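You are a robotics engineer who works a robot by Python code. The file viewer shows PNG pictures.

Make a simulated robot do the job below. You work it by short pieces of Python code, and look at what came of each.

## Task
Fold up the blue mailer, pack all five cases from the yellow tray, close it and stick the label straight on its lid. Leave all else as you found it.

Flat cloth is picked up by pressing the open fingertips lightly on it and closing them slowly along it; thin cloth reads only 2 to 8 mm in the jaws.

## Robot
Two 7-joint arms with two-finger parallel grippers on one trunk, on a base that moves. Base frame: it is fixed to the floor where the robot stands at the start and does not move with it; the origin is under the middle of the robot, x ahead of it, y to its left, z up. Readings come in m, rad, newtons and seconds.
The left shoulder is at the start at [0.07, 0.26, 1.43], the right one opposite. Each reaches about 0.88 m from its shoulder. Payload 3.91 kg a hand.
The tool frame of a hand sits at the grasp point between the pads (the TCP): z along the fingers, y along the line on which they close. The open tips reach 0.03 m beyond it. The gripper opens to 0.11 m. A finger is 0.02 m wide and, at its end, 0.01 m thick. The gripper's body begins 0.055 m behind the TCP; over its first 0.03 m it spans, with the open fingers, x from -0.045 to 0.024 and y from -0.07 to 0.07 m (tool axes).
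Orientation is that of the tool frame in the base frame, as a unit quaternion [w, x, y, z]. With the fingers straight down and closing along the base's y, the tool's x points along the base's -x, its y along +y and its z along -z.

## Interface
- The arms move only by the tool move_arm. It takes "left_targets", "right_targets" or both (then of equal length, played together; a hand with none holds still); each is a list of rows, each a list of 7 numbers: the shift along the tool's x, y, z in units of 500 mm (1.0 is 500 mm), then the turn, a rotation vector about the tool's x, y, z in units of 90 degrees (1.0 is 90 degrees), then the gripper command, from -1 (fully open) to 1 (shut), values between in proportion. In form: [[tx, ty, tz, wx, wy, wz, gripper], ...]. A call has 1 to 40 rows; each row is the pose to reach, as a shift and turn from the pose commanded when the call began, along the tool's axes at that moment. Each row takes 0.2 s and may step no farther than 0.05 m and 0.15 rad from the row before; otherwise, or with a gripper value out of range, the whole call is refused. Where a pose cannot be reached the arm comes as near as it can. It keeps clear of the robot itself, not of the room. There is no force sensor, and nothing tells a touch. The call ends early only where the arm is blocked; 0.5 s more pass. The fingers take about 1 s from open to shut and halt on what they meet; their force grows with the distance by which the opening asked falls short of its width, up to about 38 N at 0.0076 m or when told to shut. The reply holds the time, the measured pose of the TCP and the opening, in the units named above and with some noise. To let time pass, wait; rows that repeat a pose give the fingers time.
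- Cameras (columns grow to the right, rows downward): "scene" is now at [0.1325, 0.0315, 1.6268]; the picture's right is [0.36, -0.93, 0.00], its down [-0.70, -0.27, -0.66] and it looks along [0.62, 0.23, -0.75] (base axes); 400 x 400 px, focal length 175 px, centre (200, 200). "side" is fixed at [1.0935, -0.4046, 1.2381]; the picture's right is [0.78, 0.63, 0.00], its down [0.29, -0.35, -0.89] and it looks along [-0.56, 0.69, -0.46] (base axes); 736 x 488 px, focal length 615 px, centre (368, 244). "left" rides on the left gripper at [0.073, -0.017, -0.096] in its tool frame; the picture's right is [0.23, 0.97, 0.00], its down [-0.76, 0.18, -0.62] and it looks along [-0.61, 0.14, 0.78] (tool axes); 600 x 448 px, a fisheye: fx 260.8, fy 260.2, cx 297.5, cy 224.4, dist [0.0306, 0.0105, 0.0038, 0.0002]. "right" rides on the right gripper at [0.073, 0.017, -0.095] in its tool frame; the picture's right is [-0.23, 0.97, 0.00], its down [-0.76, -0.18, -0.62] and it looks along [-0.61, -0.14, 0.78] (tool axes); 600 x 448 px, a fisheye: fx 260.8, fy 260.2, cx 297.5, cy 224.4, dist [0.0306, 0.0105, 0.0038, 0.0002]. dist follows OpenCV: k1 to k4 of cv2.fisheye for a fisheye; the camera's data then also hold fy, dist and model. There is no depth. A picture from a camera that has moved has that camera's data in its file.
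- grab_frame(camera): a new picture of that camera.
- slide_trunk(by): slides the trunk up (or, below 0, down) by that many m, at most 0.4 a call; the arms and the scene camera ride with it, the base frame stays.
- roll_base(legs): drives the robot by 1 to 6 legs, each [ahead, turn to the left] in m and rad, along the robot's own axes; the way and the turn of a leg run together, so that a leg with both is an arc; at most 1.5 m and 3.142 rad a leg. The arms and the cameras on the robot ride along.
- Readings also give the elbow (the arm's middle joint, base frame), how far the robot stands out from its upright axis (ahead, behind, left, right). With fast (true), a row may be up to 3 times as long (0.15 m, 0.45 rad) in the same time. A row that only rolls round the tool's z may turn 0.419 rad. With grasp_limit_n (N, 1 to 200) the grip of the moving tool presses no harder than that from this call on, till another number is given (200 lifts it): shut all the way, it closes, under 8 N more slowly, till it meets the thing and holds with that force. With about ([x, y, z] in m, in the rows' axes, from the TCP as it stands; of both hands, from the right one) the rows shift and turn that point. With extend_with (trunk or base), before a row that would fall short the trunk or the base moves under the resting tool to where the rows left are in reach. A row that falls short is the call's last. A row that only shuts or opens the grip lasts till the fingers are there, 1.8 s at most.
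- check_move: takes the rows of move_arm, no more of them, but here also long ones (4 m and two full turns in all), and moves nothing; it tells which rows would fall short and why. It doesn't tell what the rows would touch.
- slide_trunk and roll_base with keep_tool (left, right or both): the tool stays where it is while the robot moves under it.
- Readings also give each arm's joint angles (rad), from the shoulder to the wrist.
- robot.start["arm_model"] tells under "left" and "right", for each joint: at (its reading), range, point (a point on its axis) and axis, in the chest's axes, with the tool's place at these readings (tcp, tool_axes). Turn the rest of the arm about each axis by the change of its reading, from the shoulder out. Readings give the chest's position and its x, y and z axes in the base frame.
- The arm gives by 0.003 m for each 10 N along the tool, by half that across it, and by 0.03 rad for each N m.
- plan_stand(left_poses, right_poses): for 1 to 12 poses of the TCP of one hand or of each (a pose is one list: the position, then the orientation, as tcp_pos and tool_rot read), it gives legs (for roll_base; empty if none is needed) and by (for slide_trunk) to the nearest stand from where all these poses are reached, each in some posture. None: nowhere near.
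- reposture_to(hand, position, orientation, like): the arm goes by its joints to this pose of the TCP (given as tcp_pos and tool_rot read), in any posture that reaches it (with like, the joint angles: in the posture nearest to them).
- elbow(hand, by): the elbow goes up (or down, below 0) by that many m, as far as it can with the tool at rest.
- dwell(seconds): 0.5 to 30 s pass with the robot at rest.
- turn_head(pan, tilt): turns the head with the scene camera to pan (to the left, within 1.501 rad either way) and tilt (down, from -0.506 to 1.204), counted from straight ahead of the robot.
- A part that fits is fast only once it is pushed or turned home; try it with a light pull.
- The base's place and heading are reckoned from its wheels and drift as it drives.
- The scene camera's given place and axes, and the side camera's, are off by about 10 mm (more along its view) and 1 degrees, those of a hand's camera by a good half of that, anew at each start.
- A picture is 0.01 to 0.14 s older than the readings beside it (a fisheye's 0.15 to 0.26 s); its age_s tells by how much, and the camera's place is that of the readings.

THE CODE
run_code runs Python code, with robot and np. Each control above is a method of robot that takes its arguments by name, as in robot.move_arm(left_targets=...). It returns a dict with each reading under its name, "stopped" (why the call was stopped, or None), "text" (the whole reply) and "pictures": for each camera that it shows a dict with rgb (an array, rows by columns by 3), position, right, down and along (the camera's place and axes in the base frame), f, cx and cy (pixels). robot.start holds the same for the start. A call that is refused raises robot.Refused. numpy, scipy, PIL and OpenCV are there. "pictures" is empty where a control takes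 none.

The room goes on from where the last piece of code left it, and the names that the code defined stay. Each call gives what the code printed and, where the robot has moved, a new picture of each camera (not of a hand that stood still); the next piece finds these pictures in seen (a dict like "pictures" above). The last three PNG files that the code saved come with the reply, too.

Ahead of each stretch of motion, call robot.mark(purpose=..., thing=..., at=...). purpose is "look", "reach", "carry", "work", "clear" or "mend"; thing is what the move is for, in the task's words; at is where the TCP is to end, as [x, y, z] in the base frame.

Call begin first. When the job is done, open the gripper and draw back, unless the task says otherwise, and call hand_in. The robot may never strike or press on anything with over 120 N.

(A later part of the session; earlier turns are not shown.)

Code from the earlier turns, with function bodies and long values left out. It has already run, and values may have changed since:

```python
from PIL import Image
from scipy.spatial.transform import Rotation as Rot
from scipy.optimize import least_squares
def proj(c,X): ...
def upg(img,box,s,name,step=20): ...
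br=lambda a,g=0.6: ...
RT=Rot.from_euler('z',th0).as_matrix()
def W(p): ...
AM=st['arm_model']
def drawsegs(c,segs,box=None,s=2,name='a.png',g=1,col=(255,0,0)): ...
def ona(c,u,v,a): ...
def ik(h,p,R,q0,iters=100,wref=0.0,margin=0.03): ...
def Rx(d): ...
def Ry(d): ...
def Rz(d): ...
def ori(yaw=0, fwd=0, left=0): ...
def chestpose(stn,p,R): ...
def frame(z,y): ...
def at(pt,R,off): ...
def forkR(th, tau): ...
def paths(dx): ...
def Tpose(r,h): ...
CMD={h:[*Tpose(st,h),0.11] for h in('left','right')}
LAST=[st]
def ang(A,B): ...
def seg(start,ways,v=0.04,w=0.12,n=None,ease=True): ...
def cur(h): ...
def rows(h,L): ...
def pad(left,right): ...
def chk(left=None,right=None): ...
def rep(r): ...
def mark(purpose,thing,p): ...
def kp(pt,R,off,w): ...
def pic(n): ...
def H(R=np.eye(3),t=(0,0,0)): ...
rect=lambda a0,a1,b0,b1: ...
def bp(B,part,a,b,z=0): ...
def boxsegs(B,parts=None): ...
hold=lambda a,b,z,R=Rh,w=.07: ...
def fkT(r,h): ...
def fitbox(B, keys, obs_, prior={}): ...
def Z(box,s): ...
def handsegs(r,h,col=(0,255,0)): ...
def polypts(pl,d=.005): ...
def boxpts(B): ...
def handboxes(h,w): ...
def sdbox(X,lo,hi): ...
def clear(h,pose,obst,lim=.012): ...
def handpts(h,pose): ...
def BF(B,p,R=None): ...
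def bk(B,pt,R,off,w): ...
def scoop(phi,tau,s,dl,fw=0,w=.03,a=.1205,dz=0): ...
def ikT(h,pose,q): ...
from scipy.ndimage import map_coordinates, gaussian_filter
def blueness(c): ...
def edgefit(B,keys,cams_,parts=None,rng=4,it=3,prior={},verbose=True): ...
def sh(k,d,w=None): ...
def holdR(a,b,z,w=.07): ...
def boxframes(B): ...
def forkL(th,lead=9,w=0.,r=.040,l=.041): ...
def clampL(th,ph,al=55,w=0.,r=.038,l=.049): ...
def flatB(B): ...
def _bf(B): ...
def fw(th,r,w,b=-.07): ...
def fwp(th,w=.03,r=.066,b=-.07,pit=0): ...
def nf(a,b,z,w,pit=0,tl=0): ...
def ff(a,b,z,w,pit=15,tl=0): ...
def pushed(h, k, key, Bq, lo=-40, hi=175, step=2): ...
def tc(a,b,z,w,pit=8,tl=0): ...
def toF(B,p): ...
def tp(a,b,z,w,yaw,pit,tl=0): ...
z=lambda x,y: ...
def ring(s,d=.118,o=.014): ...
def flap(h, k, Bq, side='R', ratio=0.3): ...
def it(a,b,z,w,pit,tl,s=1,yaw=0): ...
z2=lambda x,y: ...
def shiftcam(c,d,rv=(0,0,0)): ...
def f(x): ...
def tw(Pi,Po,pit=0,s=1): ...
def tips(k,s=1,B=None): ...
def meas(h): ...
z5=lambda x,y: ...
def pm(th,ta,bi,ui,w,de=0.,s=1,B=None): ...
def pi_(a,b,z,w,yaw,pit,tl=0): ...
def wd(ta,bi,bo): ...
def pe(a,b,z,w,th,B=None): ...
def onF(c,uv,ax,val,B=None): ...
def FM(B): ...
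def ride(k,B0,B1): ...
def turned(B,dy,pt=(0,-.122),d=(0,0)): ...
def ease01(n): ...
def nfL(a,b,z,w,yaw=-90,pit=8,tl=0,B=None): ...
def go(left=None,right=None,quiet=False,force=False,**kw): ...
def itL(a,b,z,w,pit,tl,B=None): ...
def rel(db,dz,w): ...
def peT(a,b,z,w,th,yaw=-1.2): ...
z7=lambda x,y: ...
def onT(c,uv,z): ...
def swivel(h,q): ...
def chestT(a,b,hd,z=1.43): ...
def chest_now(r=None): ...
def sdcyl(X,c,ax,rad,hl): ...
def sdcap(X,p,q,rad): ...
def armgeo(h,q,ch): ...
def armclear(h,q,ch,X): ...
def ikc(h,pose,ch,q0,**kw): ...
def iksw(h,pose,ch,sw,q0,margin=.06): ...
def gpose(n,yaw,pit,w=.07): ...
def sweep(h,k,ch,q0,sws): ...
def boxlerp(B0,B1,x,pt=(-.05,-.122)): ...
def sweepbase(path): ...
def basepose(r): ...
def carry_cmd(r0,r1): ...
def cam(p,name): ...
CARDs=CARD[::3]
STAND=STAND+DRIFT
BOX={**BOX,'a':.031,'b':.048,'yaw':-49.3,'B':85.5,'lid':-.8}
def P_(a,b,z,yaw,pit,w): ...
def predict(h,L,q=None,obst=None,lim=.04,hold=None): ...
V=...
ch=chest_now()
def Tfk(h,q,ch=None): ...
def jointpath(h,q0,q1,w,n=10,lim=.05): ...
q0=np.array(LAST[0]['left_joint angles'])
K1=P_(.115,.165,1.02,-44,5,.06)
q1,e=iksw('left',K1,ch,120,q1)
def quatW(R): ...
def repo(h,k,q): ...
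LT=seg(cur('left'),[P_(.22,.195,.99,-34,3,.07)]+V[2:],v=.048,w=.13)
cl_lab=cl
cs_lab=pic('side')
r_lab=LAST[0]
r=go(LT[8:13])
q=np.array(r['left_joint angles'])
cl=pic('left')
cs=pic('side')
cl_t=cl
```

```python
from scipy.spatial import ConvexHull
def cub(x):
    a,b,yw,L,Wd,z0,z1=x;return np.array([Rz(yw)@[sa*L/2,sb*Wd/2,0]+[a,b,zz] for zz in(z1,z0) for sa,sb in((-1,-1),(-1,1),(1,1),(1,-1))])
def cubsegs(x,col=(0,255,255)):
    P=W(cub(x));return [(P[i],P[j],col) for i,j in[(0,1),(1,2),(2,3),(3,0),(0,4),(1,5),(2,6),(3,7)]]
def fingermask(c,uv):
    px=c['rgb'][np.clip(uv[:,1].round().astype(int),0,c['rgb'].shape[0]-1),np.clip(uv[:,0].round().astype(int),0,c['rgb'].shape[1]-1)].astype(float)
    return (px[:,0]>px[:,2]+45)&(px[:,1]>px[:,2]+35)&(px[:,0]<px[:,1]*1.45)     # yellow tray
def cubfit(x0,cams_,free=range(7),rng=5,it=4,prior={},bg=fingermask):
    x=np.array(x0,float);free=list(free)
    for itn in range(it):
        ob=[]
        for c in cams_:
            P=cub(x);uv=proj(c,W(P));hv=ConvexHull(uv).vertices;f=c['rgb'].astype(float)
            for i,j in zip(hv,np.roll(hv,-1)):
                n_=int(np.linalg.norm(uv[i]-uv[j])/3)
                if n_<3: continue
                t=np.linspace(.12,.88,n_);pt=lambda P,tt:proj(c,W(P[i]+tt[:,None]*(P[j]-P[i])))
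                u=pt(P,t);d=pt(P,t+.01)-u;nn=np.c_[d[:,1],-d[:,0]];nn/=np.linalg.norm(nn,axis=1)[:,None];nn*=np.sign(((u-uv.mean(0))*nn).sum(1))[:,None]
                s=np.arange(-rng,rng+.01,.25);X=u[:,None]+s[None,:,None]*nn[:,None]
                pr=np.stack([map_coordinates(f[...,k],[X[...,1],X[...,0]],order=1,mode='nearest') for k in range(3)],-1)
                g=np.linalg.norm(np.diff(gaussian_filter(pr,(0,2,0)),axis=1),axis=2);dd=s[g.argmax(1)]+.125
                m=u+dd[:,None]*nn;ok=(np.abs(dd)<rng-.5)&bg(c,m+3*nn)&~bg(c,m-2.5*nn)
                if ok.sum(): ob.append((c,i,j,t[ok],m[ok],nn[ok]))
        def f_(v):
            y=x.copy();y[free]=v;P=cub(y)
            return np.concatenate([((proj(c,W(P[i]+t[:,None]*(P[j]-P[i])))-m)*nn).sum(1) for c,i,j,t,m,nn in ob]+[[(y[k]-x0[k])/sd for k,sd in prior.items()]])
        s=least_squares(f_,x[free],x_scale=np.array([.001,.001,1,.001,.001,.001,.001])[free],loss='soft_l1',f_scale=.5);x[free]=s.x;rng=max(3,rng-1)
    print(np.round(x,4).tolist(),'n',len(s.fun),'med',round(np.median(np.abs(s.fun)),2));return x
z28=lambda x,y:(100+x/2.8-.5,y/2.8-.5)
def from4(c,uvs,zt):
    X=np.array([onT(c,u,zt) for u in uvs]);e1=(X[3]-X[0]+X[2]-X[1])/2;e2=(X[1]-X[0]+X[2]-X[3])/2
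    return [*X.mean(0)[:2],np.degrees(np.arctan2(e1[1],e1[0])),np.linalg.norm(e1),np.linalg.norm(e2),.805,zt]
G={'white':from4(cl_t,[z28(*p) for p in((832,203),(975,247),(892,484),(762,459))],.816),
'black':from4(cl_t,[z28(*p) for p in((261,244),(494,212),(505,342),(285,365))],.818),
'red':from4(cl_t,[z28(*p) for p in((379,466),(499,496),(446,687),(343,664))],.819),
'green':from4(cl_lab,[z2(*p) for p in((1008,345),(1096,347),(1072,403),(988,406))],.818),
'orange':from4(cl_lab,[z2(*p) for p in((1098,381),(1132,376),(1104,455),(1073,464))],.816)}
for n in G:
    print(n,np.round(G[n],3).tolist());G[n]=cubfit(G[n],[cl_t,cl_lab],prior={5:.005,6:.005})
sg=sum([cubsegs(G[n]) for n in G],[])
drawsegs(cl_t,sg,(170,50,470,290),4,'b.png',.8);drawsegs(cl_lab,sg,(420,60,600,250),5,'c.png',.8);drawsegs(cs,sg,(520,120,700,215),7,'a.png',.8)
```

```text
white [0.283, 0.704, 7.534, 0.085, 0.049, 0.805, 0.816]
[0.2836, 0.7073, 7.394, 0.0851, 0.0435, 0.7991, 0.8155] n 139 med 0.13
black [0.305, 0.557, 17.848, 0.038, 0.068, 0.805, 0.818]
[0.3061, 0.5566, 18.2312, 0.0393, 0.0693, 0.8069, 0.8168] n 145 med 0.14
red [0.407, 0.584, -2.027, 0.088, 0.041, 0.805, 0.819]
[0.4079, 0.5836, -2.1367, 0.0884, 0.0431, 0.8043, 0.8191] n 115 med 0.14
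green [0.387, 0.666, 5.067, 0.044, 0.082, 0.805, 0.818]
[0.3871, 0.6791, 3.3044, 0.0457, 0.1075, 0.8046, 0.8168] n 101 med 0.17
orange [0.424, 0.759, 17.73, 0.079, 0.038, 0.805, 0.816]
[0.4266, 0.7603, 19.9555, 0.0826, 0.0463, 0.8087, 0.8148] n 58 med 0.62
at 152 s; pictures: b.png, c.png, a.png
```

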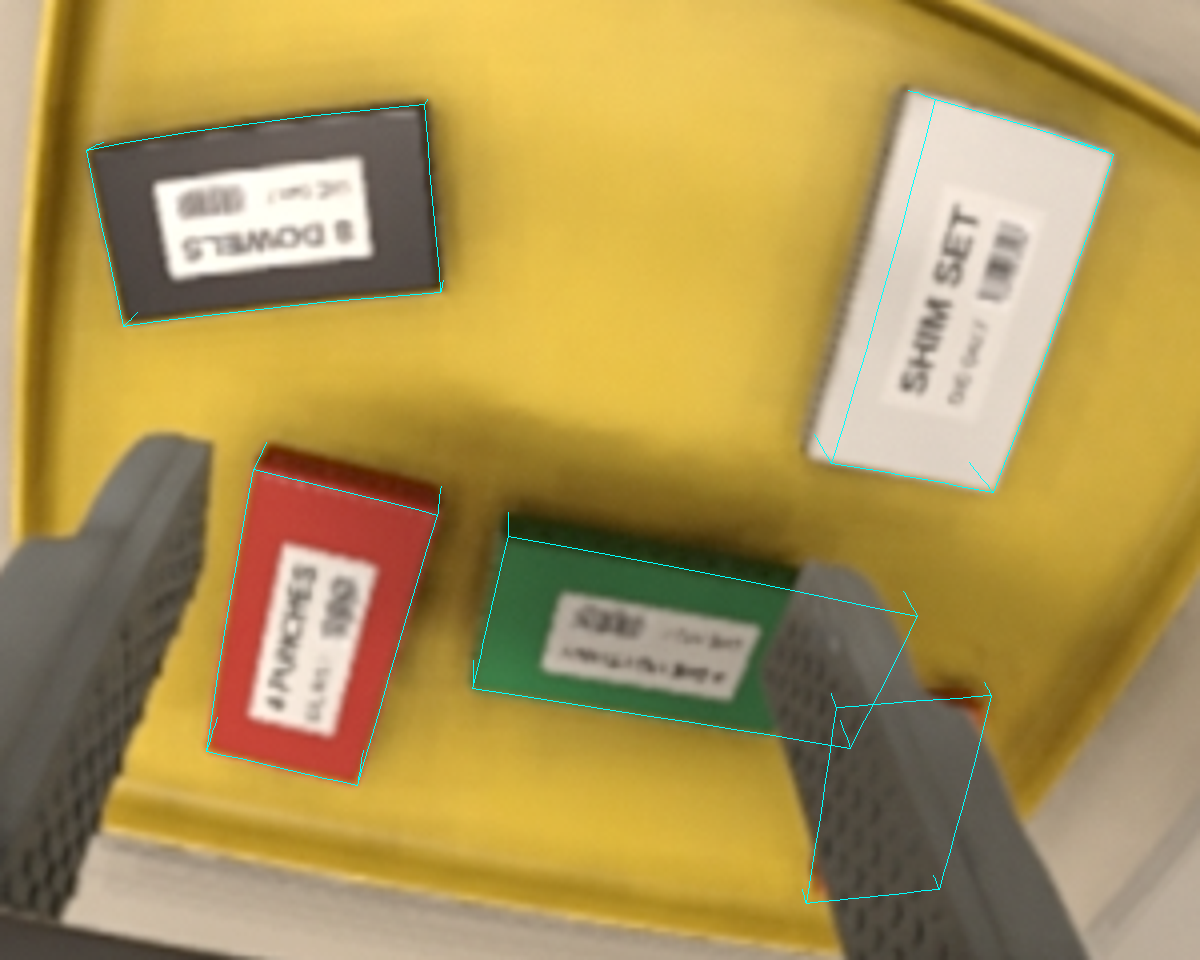

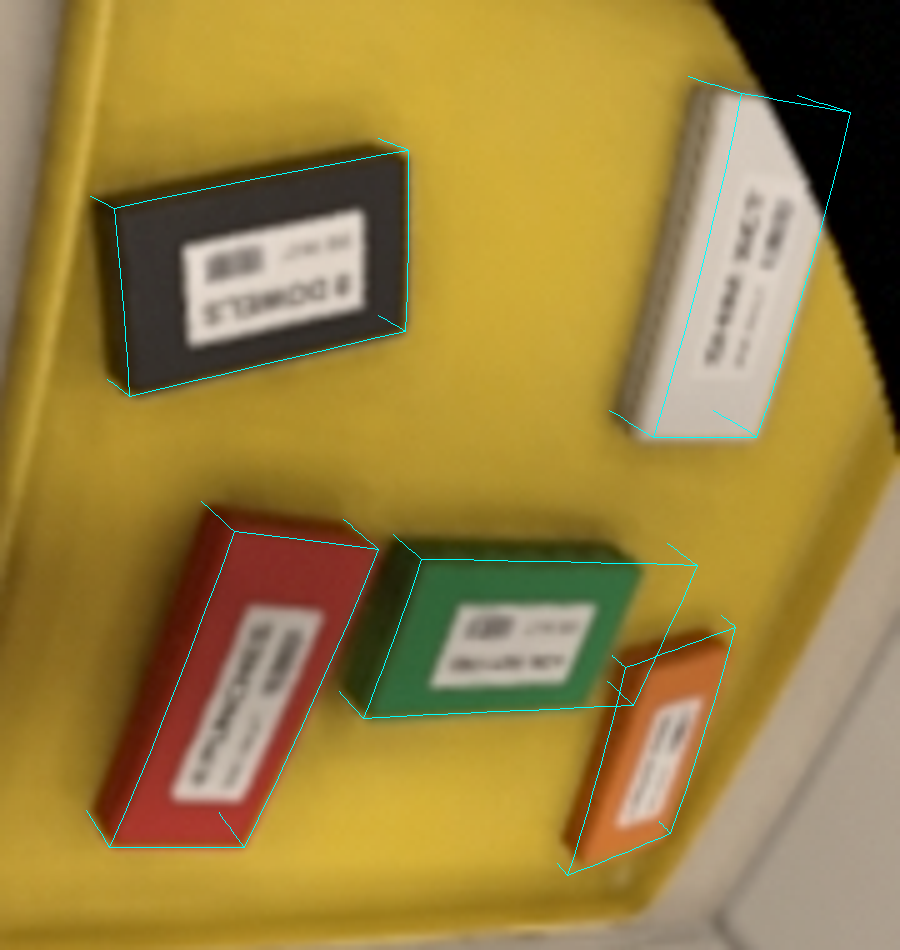

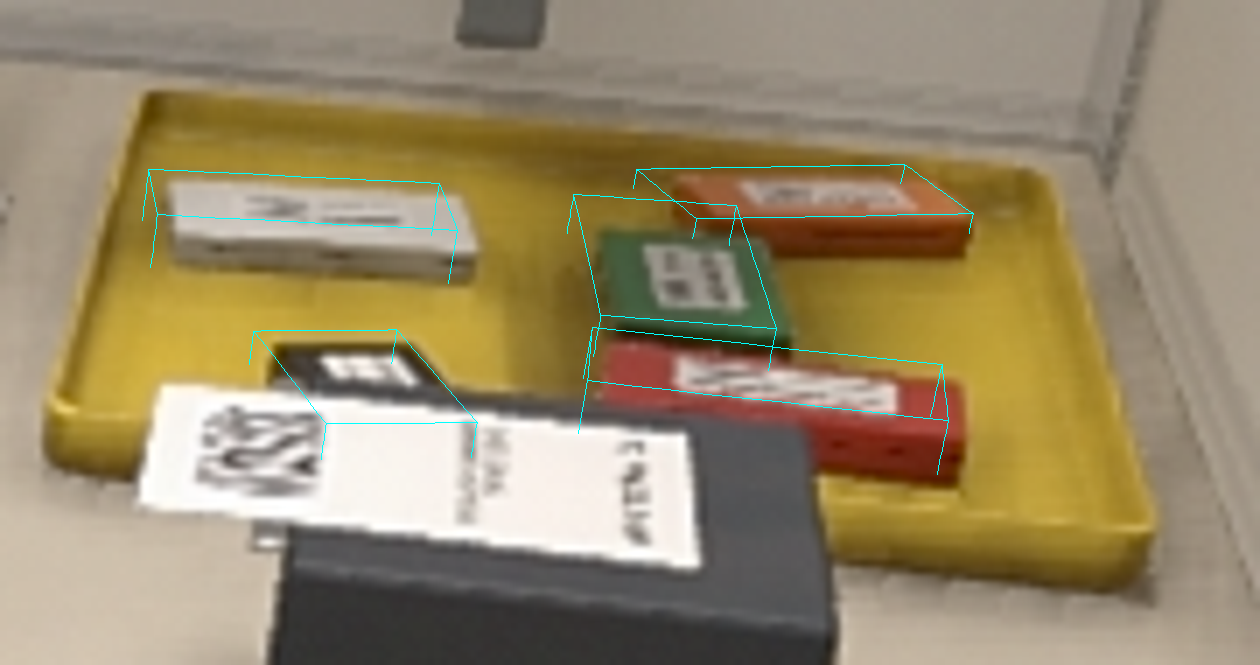

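```python
G['white']=np.array([.2835,.7042,7.4,.085,.049,.8055,.8155]);G['green']=np.array([.387,.6665,4.,.045,.082,.8055,.817]);G['orange']=np.array([.425,.759,18.,.079,.040,.8055,.815]);G['black'][5]=G['red'][5]=.8055
print('rim out',[np.round(onT(cl_t,z28(*p),.822),3) for p in((1158,310),(1040,520),(925,700),(208,400),(228,120),(700,70),(1000,212),(500,765))])
print('rim in',[np.round(onT(cl_t,z28(*p),.8055),3) for p in((1115,315),(1000,500),(905,660),(245,400),(500,735))])
def gp(n,dyaw=0,pit=0,w=.07,z=.806,off=(0,0)):
    g=G[n];R=Rz(g[2]+dyaw)@ori(0,pit);return kp(np.r_[g[:2],z]+Rz(g[2])@[*off,0],R,[0,0,.03],w)
def place(a,b,z,w,dyaw=0,pit=0): return bk(BOX,[a,b,z],Rz(dyaw)@ori(0,pit),[0,0,.03],w)
def way(w,yaw_t):   # tray -> box
    f=lambda t:yaw_t+(-49-yaw_t)*t
    return [P_(.335,.47,.945,f(.3),0,w),P_(.30,.28,.95,f(.55),0,w),P_(.19,.18,.96,f(.8),0,w)]
def sim(h,L,q,ch,obst,show=False):
    X=np.concatenate(list(obst.values()));wa=(9,);wh=[];em=0;qm=9;rg=AM[h]['range']
    for k in L:
        q0=q;q,e=ikc(h,k,ch,q);d=armclear(h,q,ch,X);em=max(em,e);qm=min(qm,np.minimum(q-rg[:,0],rg[:,1]-q).min())
        if d[0]<wa[0]: wa=(round(d[0],3),d[1],np.round(k[0],2).tolist())
        c=clear(h,k,obst,.02);wh+=c
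        if show: print(np.round(k[0],3),'sw %.0f'%swivel(h,q)[0],d[1],'%.0f'%(d[0]*1000),np.round(q,1),c)
    print('arm',wa,'err %.4f'%em,'qmargin %.2f'%qm,'sw %.0f'%swivel(h,q)[0],np.round(q,1),sorted(set(wh))[:5]);return q
def obsts(): return {'card':CARDs,'stand':STAND[::2],'box':np.concatenate([v[::2] for k,v in boxpts(BOX).items() if k!='floor'])}
OBS=obsts();c0=chest_now()
q=np.array(LAST[0]['left_joint angles']);k=cur('left');pre=sh(gp('white'),[0,0,.095]);q=sim('left',seg(k,[pre],v=.04),q,c0,OBS)
for dz in(-.085,):
    ch=(c0[0]+[0,0,dz],c0[1]);qq=q.copy();k=sh(pre,[0,0,dz])
    for n,dy,pt,pb,pz in(('white',0,0,-.045,0),('black',-90,0,.045,0),('green',-90,0,.045,.011),('red',0,0,-.045,.011),('orange',0,15,.045,.022)):
        g=gp(n,dy,pt);yt=G[n][2]+dy;pl=place(0,pb,pz+.002,.05,0,pt)
        L=seg(k,([] if n=='white' else [sh(k,[0,0,.1])]+way(.07,yt)[::-1]+[sh(g,[0,0,.09])])+[g],v=.048);print(n);qq=sim('left',L,qq,ch,OBS)
        L=seg(g,[sh(g,[0,0,.085])]+way(.05,yt)+[sh(pl,[.01,.02,.11]),pl],v=.048);qq=sim('left',L,qq,ch,OBS);k=pl
```

```text
rim out [array([0.225, 0.797, 0.822]), array([0.313, 0.798, 0.822]), array([0.407, 0.802, 0.822]), array([0.348, 0.507, 0.822]), array([0.263, 0.506, 0.822]), array([0.223, 0.625, 0.822]), array([0.225, 0.722, 0.822]), array([0.488, 0.633, 0.822])]
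rim in [array([0.234, 0.796, 0.806]), array([0.317, 0.79 , 0.806]), array([0.4  , 0.793, 0.806]), array([0.354, 0.514, 0.806]), array([0.487, 0.632, 0.806])]
arm (np.float64(0.076), 'j6', [0.28, 0.7, 0.93]) err 0.0000 qmargin 0.28 sw 166 [ 0.8  1.6 -2.1  1.4 -0.3  0.2  2.7] []
white
arm (np.float64(0.047), 'j5', [0.28, 0.7, 0.84]) err 0.0000 qmargin 0.26 sw 168 [ 0.8  1.6 -2.1  1.4 -0.2  0.2  2.7] []
arm (np.float64(0.028), 'j5', [-0.0, 0.02, 0.84]) err 0.0000 qmargin 0.05 sw 125 [ 1.2  0.1 -1.7  0.7 -1.2 -0.1  2.4] ['box:body 19']
black
arm (np.float64(0.028), 'j5', [-0.0, 0.02, 0.86]) err 0.0000 qmargin 0.08 sw 147 [ 1.   1.4 -1.9  1.4 -0.6  0.1  1.4] []
arm (np.float64(0.024), 'j5', [0.07, 0.08, 0.84]) err 0.0000 qmargin 0.08 sw 116 [ 1.2  0.3 -1.7  0.9 -1.1 -0.2  2.4] ['box:body 19']
green
arm (np.float64(0.025), 'j5', [0.07, 0.08, 0.86]) err 0.0000 qmargin 0.10 sw 165 [ 0.8  1.4 -2.   0.9 -0.4  0.5  1. ] []
arm (np.float64(0.023), 'j5', [0.07, 0.08, 0.85]) err 0.0000 qmargin 0.04 sw 113 [ 1.2  0.4 -1.6  1.  -1.2 -0.2  2.4] []
red
arm (np.float64(0.026), 'j5', [0.07, 0.08, 0.87]) err 0.0000 qmargin 0.05 sw 156 [ 0.8  1.2 -1.7  0.7 -0.8  0.4  2.3] []
arm (np.float64(0.027), 'j5', [-0.0, 0.02, 0.85]) err 0.0000 qmargin 0.03 sw 121 [ 1.2  0.1 -1.7  0.7 -1.2 -0.1  2.4] []
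orange
arm (np.float64(0.029), 'j5', [-0.0, 0.02, 0.87]) err 0.0000 qmargin 0.03 sw 174 [ 0.5  1.4 -1.9  0.9 -0.1  0.3  3. ] []
arm (np.float64(0.049), 'el', [0.06, 0.08, 0.86]) err 0.0000 qmargin 0.03 sw 102 [ 1.1  0.5 -1.6  1.3 -1.1 -0.6  2.5] []
at 152 s; pictures: none, as the robot has not moved
```

```python
def trunk(by):
    z0=LAST[0]['chest position'][2];r=robot.slide_trunk(by=by);LAST[0]=r
    for h in CMD: CMD[h]=[CMD[h][0]+[0,0,by],CMD[h][1],CMD[h][2]]
    rep(r);return r
pre=sh(gp('white',w=.072),[0,0,.11])
mark('reach','white case',gp('white')[0])
r=go(seg(cur('left'),[pre],v=.045),quiet=True)
r=trunk(-.085);q=np.array(r['left_joint angles']);print('sw',swivel('left',q),armclear('left',q,chest_now(),CARDs))
cl=pic('left');cs=pic('side')
Gw=cubfit(G['white'],[cl],free=[0,1,2,4],rng=5)
drawsegs(cl,sum([cubsegs(G[n]) for n in G],[])+handsegs(r,'left'),None,2,'b.png',.8)
drawsegs(cs,handsegs(r,'left'),(440,20,700,220),4,'a.png',.7)
```

```text
t 155.2 stopped None chest z 1.346
  left [0.2828 0.7042 0.8616] off mm [-0.7 -0.   0.6] deg [-0.  -0.1  0.2] w 0.0719 q [ 0.95  1.67 -2.16  1.47 -0.37  0.15  2.68] el [0.17 0.74 1.34]
  right [-0.3867  0.0707  0.9032] off mm [-0.4  4.1 -1.8] deg [-0.1  0.2 -1.2] w 0.0297 q [ 0.55  0.67 -1.48  2.23 -0.09 -1.57  1.59] el [-0.73  0.05  1.08]
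sw (np.float64(161.47388488762044), np.float64(0.5518104915719282)) (np.float64(0.0582979517560413), 'j5')
[0.2844, 0.7074, 7.397, 0.085, 0.0495, 0.8055, 0.8155] n 100 med 0.37
at 155 s; pictures: scene, right, left, side, b.png, a.png
```

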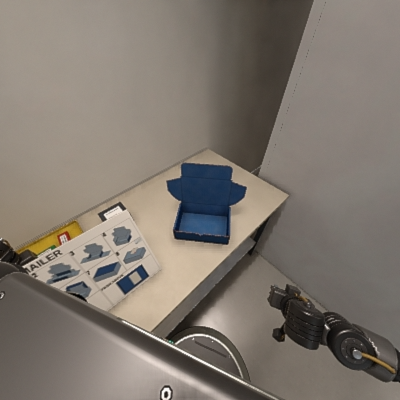

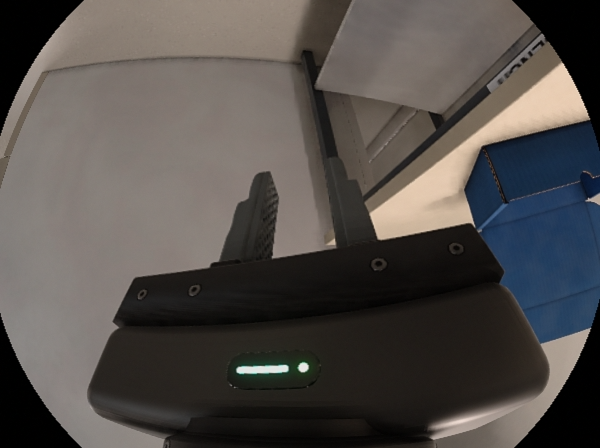

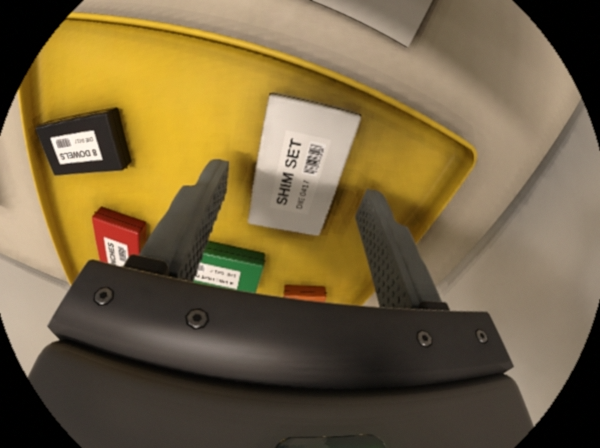

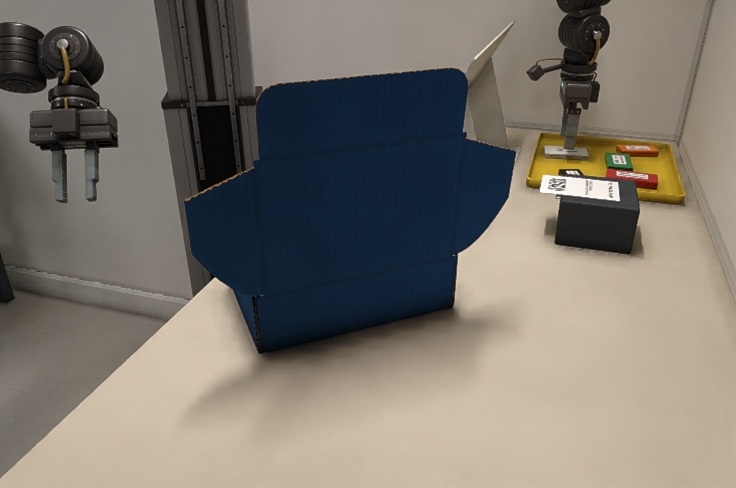

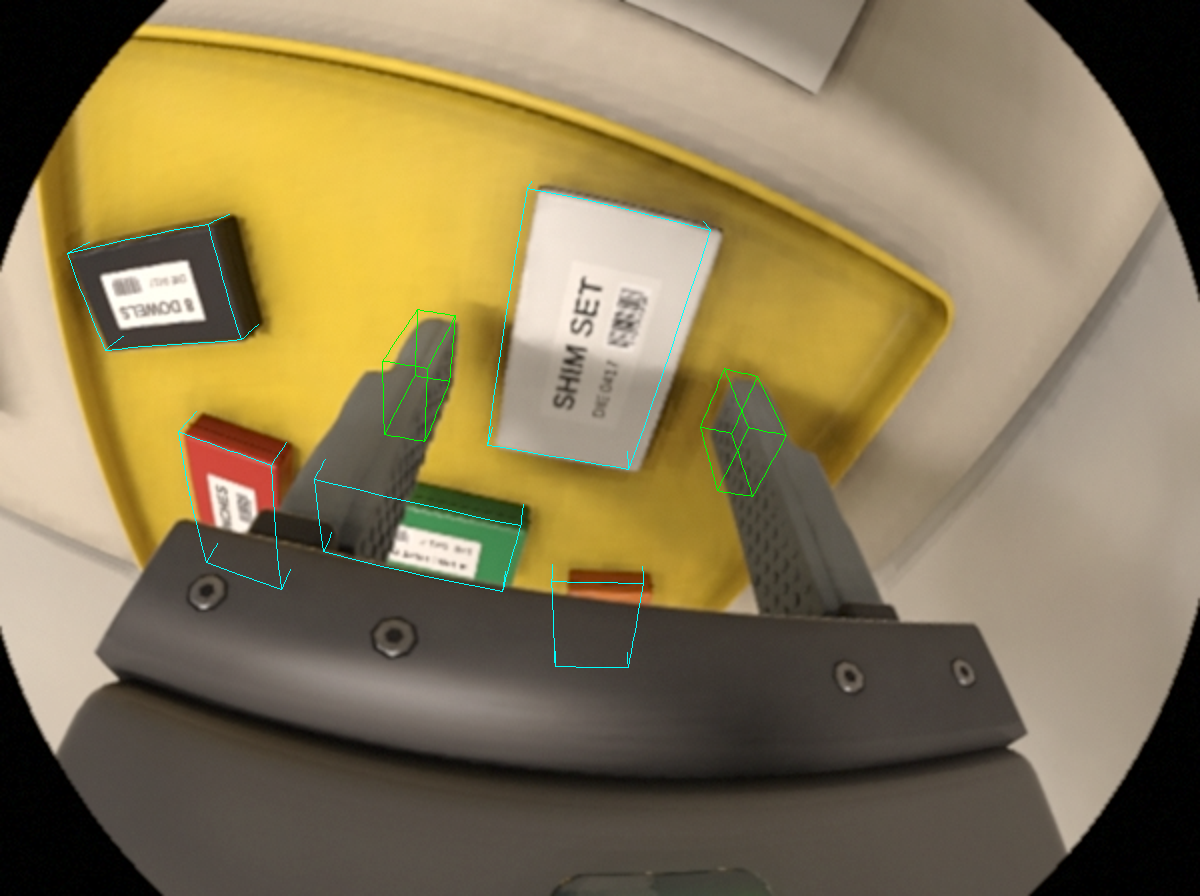

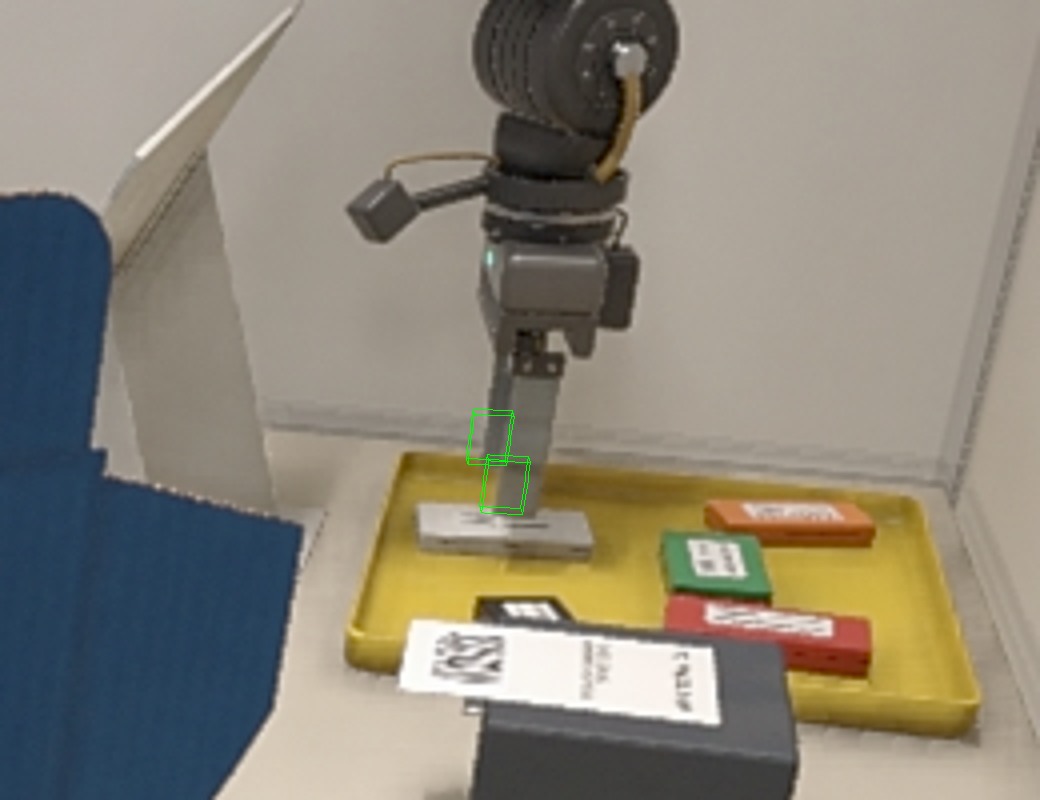

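```python
G['white']=Gw;G['white'][1]-=.0005
for n,db in(('black',.001),('red',.002),('green',.002),('orange',.004)): G[n][1]+=db
def grab(g,wo,wc):
    L=seg(cur('left'),[(g[0],g[1],wo)],v=.02)+[(g[0],g[1],wc)]*2
    r=go(L,quiet=True);m=meas('left');print('grip',r['left_gripper_width'],'off',np.round((m[0]-g[0])*1000,1));return r
g=gp('white',z=.8068)
r=grab(g,.068,.043)
mark('carry','white case',place(-.012,-.045,.002,.05)[0])
r=go(seg(cur('left'),[sh(cur('left'),[.003,-.01,.07])],v=.03))
cl=pic('left');cs=pic('side')
drawsegs(cs,handsegs(r,'left'),(500,60,700,220),5,'a.png',.7)
```

```text
grip 0.0491 off [-2.3  0.5  1.5]
t 158.0 stopped None chest z 1.3459
  left [0.285  0.6981 0.9084] off mm [-2.3  1.2  1.6] deg [0.  0.2 0.1] w 0.0491 q [ 0.98  1.78 -1.97  1.56 -0.58  0.13  2.61] el [0.16 0.76 1.36]
  right [-0.3882  0.0692  0.9048] off mm [-1.8  2.6 -0.2] deg [-0.1  0.2 -1.2] w 0.0297 q [ 0.55  0.67 -1.48  2.23 -0.09 -1.57  1.6 ] el [-0.73  0.05  1.08]
at 158 s; pictures: scene, left, side, a.png
```

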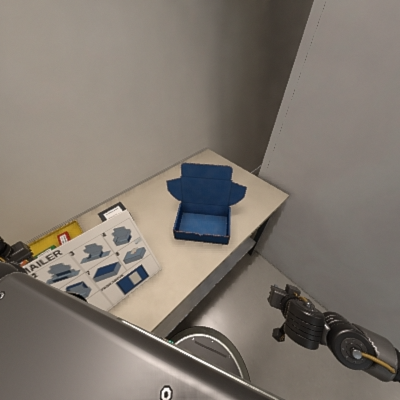

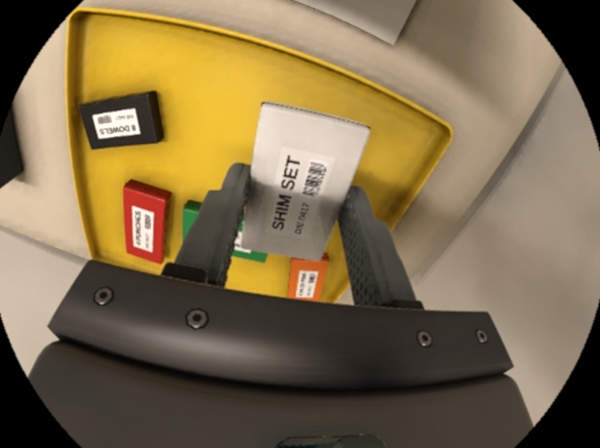

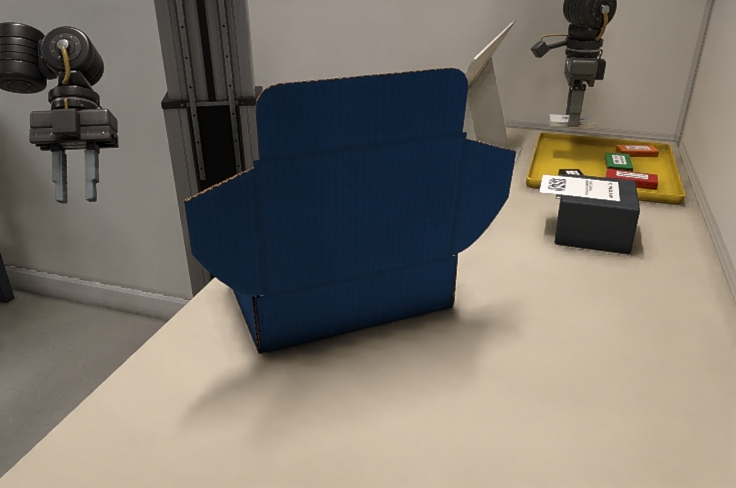

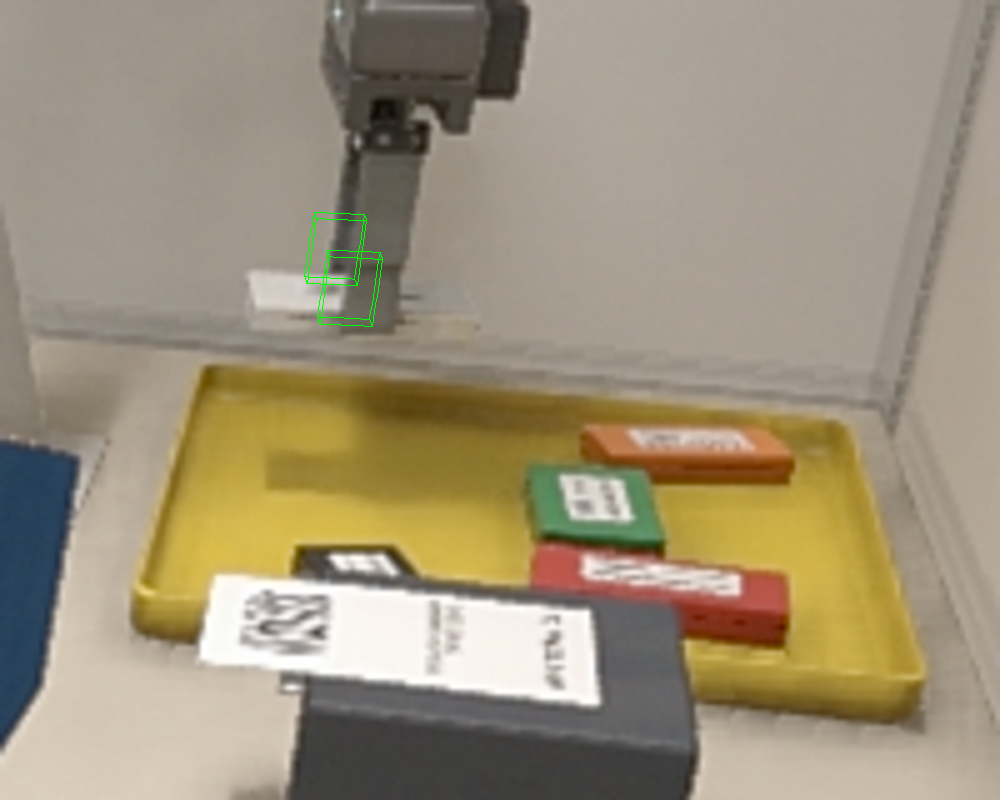

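```python
def carry(pl,yt,extra=[]):
    w=cur('left')[2];top=sh((pl[0],pl[1],w),[0,0,0]);top=(np.r_[pl[0][:2]+[.004,.012],.935],pl[1],w)
    L=seg(cur('left'),extra+way(w,yt)+[top],v=.049,w=.13)
    sim('left',L+seg(top,[(pl[0],pl[1],w)],v=.03),np.array(LAST[0]['left_joint angles']),chest_now(),OBS);return L
pl=place(-.012,-.04,.002,.043)
L=carry(pl,7)
r=go(L);q=np.array(r['left_joint angles']);print('sw',swivel('left',q),armclear('left',q,chest_now(),OBS['box']))
cl=pic('left');cs=pic('side')
drawsegs(cl,boxsegs(BOX),None,2,'b.png',.7)
```

```text
arm (np.float64(0.039), 'j5', [-0.01, 0.03, 0.84]) err 0.0000 qmargin 0.12 sw 121 [ 1.2  0.1 -1.8  0.8 -1.1 -0.1  2.5] []
t 162.8 stopped None chest z 1.3442
  left [-0.0051  0.0413  0.9366] off mm [-2.  -1.7  1.6] deg [0.1 0.1 0.2] w 0.0491 q [ 1.38  0.27 -1.74  1.2  -1.3  -0.09  2.74] el [0.07 0.25 1.27]
  right [-0.3882  0.0691  0.9046] off mm [-1.8  2.5 -0.4] deg [-0.1  0.2 -1.2] w 0.0297 q [ 0.55  0.67 -1.46  2.23 -0.09 -1.57  1.58] el [-0.73  0.05  1.07]
sw (np.float64(114.50117223178258), np.float64(0.5652710691375922)) (np.float64(0.06728395849702812), 'j6')
at 163 s; pictures: scene, left, side, b.png
```

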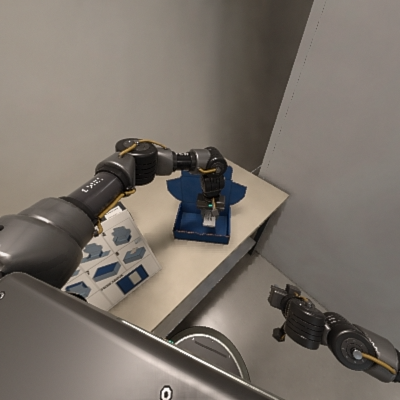

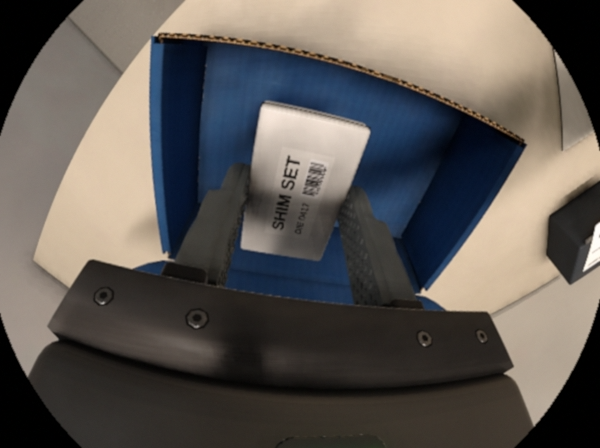

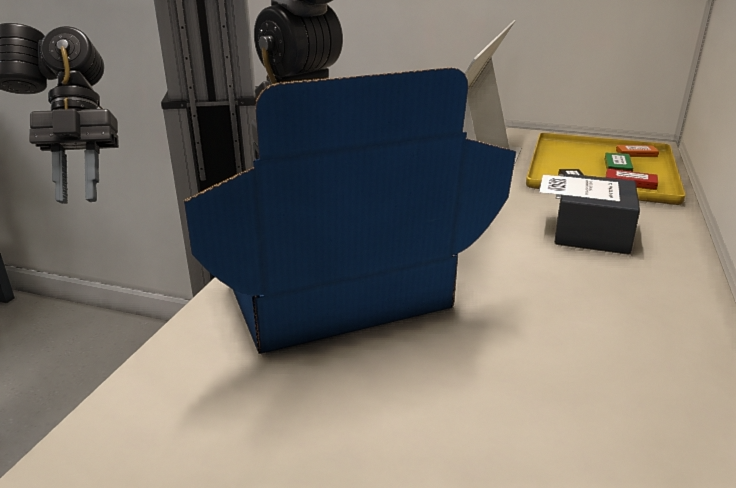

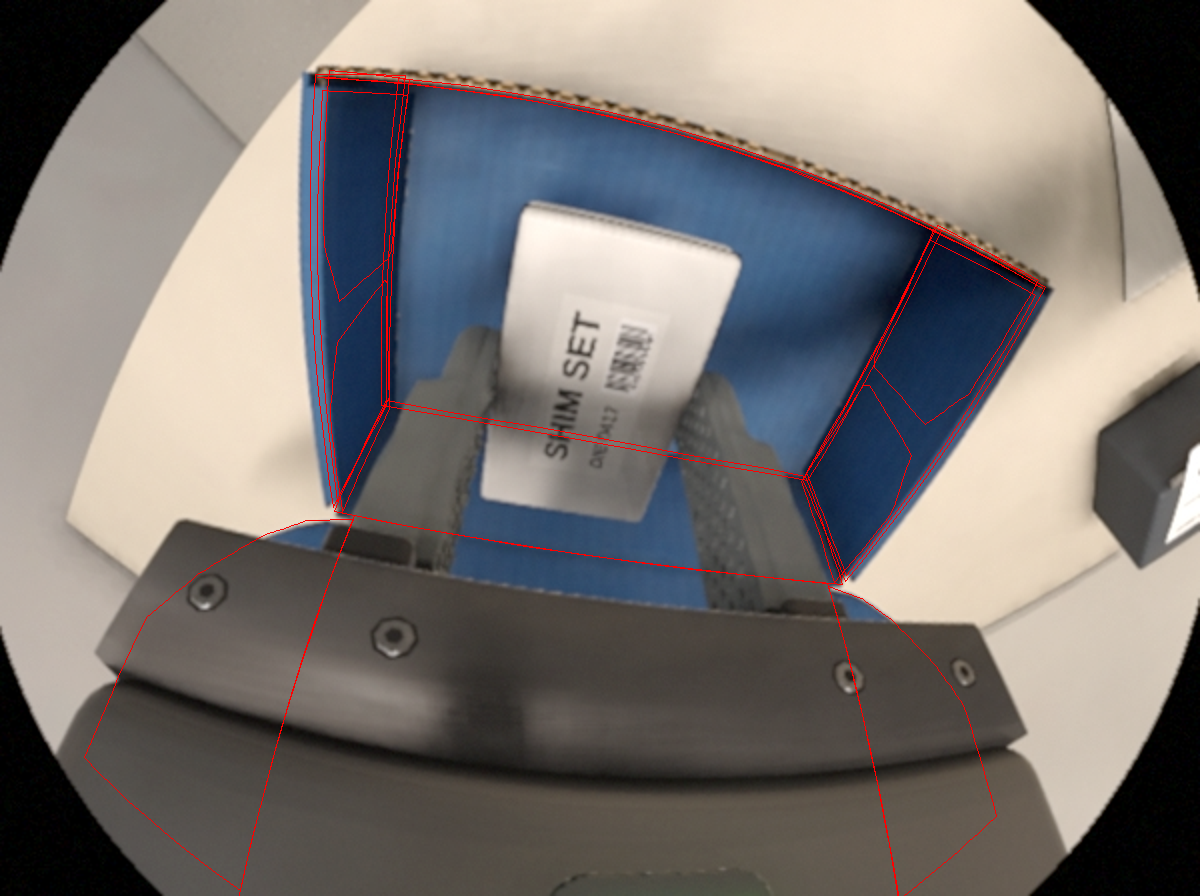

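```python
def put(pl,wo):
    w=cur('left')[2];L=seg(cur('left'),[(pl[0],pl[1],w)],v=.028)
    r=go(L,quiet=True);m=meas('left');print('put off',np.round((m[0]-pl[0])*1000,1))
    return [(pl[0],pl[1],wo)]*2
def fetch(opn,g,yt,wo,hz=.05):
    pl=opn[-1];top=(np.r_[pl[0][:2]+[.003,.008],.925],pl[1],pl[2])
    pre=sh((g[0],g[1],wo),[0,0,hz]);pre2=sh(pre,[-.003,-.012,.09-hz])
    L=seg(pl,[top]+way(wo,yt)[::-1]+[pre2,pre],v=.049,w=.13)
    sim('left',L+seg(pre,[g],v=.03),np.array(LAST[0]['left_joint angles']),chest_now(),OBS);return opn+L
pl=place(-.012,-.04,.0008,.043)
o=put(pl,.066)
g=gp('green',-90,z=.8068)
L=fetch(o,g,-86,.066);print(len(L))
mark('clear','white case',L[5][0]);r=go(L[:6],quiet=True);cl_b=pic('left')
mark('reach','green case',g[0]);r=go(L[6:])
q=np.array(r['left_joint angles']);print('sw',swivel('left',q),armclear('left',q,chest_now(),CARDs))
cl=pic('left')
Gn=cubfit(G['green'],[cl],free=[0,1,2,3],rng=5)
drawsegs(cl,sum([cubsegs(G[n]) for n in G if n!='white'],[])+cubsegs(Gn,(255,0,255)),None,2,'b.png',.8)
Image.fromarray(br(cl_b['rgb'],.7)).save('a.png')
```

```text
put off [-1.   1.6  3.3]
arm (np.float64(0.041), 'j5', [-0.01, 0.03, 0.86]) err 0.0000 qmargin 0.15 sw 167 [ 0.9  1.4 -2.2  0.9 -0.4  0.5  1.1] []
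22
t 169.9 stopped None chest z 1.3472
  left [0.3859 0.6696 0.8872] off mm [-1.1  1.1  0.4] deg [ 0.1  0.1 -0.1] w 0.0659 q [ 1.09  1.51 -2.1   1.04 -0.62  0.41  0.92] el [0.2  0.68 1.31]
  right [-0.3884  0.0692  0.9046] off mm [-2.   2.6 -0.4] deg [-0.1  0.2 -1.2] w 0.0297 q [ 0.55  0.67 -1.48  2.22 -0.1  -1.56  1.6 ] el [-0.72  0.05  1.08]
sw (np.float64(156.7126556619714), np.float64(0.6178825913897479)) (np.float64(0.1495046297226781), 'j5')
[0.3853, 0.6652, 3.6727, 0.0457, 0.082, 0.8055, 0.817] n 90 med 0.13
at 170 s; pictures: scene, left, side, b.png, a.png
```

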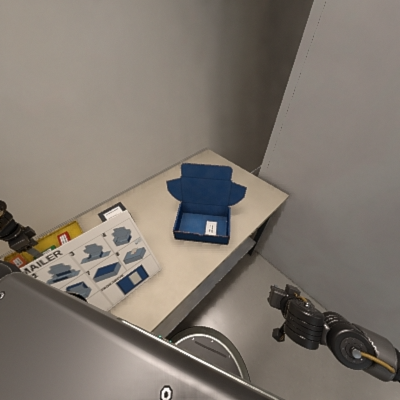

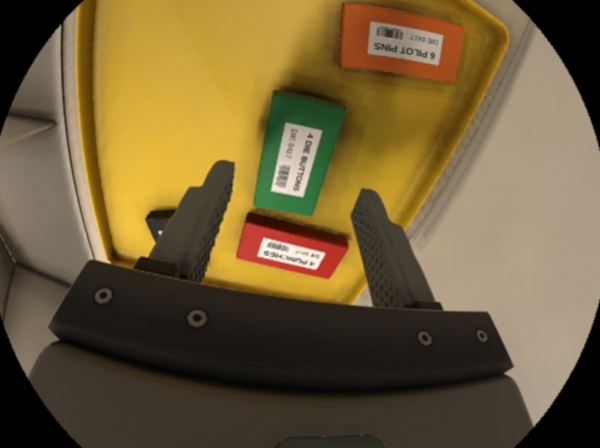

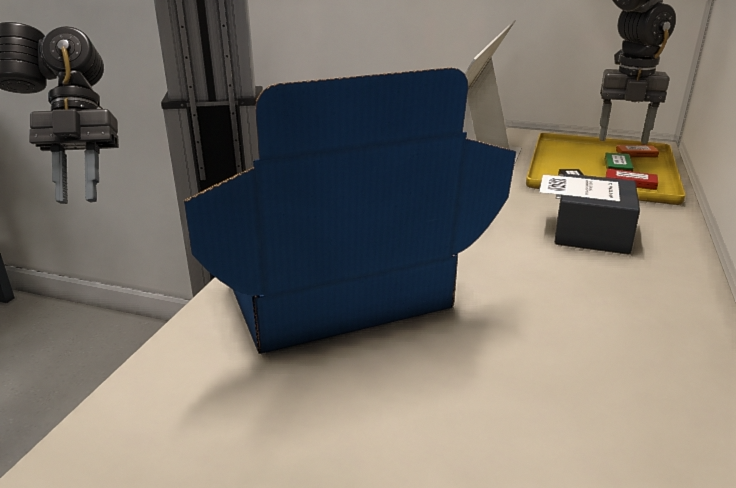

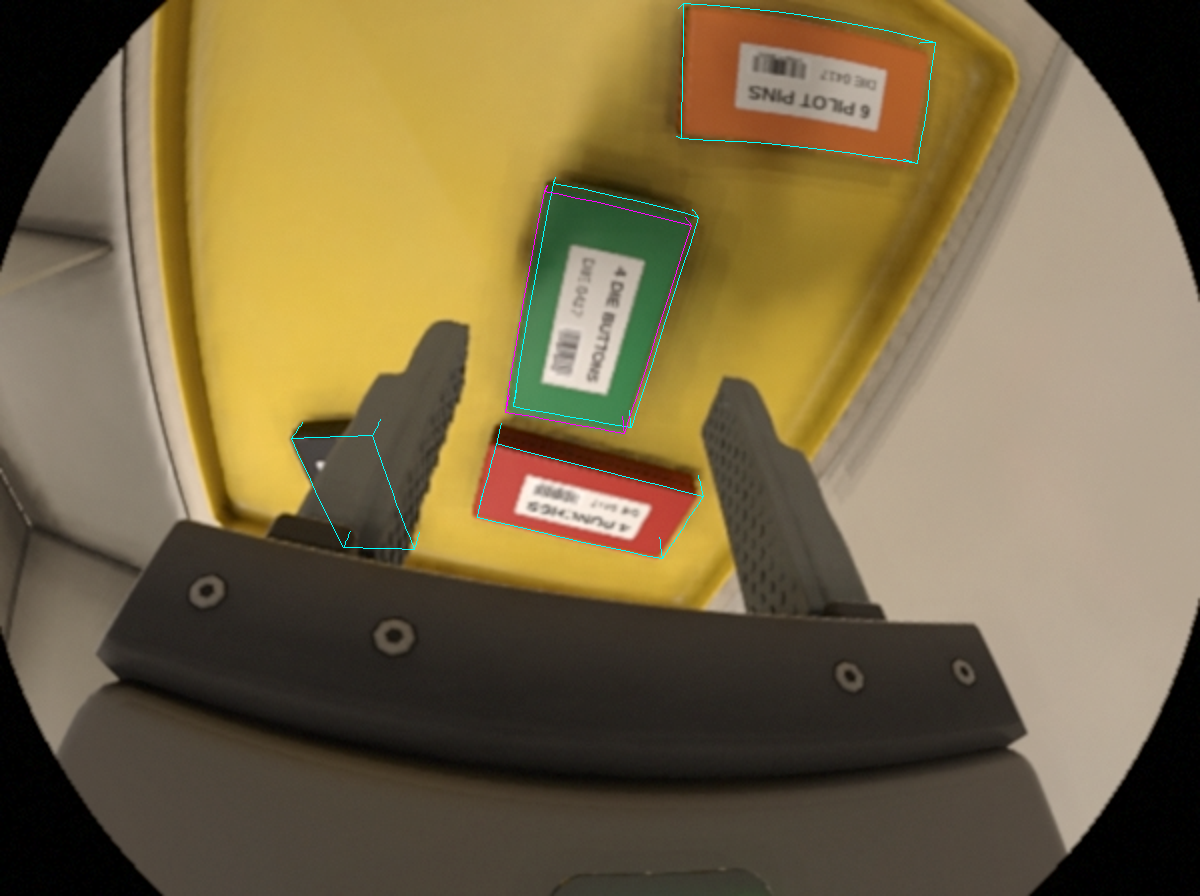

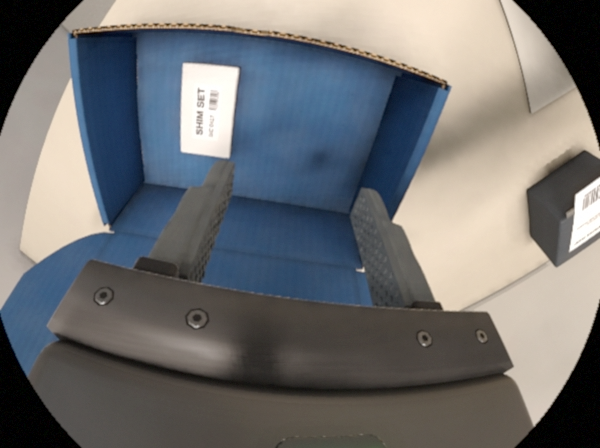

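```python
Go=cubfit(G['orange'],[cl],free=[0,1,2,3,4],rng=5);G['orange']=Go;G['green']=Gn
def pack(n,g,wo,wcase,pl,yt):
    mark('reach',n+' case',g[0]);r=grab(g,wo,wcase-.006)
    assert abs(r['left_gripper_width']-wcase)<.003,'bad grip'
    mark('carry',n+' case',pl[0])
    L=carry(pl,yt,[sh(cur('left'),[0,-.003,.04]),sh(cur('left'),[(.335-g[0][0])*.25,(.47-g[0][1])*.25,.085])])
    r=go(L,quiet=True);print('width at box',r['left_gripper_width'],'arm clearance',armclear('left',np.array(r['left_joint angles']),chest_now(),OBS['box']))
    assert abs(r['left_gripper_width']-wcase)<.003,'lost'
    return put(pl,wcase+.017)
o=pack('green',gp('green',-90,z=.8068),.066,.0455,place(-.012,.04,.001,.04),-86)
g=gp('black',-90,z=.8068)
L=fetch(o,g,-72,.06);print(len(L))
mark('clear','green case',L[5][0]);r=go(L[:6],quiet=True);cl_b=pic('left')
mark('reach','black case',g[0]);r=go(L[6:])
q=np.array(r['left_joint angles']);print('sw',swivel('left',q),armclear('left',q,chest_now(),CARDs))
cl=pic('left')
Gn=cubfit(G['black'],[cl],free=[0,1,2,3],rng=5)
drawsegs(cl,sum([cubsegs(G[n]) for n in('black','red','orange')],[])+cubsegs(Gn,(255,0,255)),None,2,'b.png',.8)
Image.fromarray(br(cl_b['rgb'],.7)).save('a.png')
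```

```text
[0.4248, 0.7617, 15.4623, 0.076, 0.0382, 0.8055, 0.815] n 66 med 0.14
grip 0.0453 off [-1.7  2.4  0.5]
arm (np.float64(0.035), 'j5', [0.05, 0.08, 0.83]) err 0.0000 qmargin 0.13 sw 116 [ 1.2  0.4 -1.7  1.  -1.1 -0.2  2.5] []
width at box 0.0453 arm clearance (np.float64(0.07002202659761753), 'j6')
put off [-1.7 -0.1  3.3]
arm (np.float64(0.038), 'j5', [0.05, 0.08, 0.86]) err 0.0000 qmargin 0.15 sw 149 [ 1.1  1.4 -2.1  1.4 -0.6  0.1  1.4] []
18
t 183.6 stopped None chest z 1.3464
  left [0.3054 0.5566 0.8891] off mm [-0.7 -1.   2.3] deg [ 0.  0. -0.] w 0.0605 q [ 1.13  1.54 -1.9   1.52 -0.79  0.02  1.4 ] el [0.2  0.68 1.32]
  right [-0.3884  0.0692  0.9049] off mm [-2.   2.6 -0.1] deg [-0.1  0.2 -1.2] w 0.0297 q [ 0.55  0.67 -1.47  2.23 -0.09 -1.57  1.59] el [-0.73  0.05  1.08]
sw (np.float64(139.22900526871754), np.float64(0.5319602362175136)) (np.float64(0.08954375153135097), 'j6')
[0.3055, 0.5553, 18.0832, 0.0396, 0.0693, 0.8055, 0.8168] n 95 med 0.13
at 184 s; pictures: scene, left, side, b.png, a.png
```

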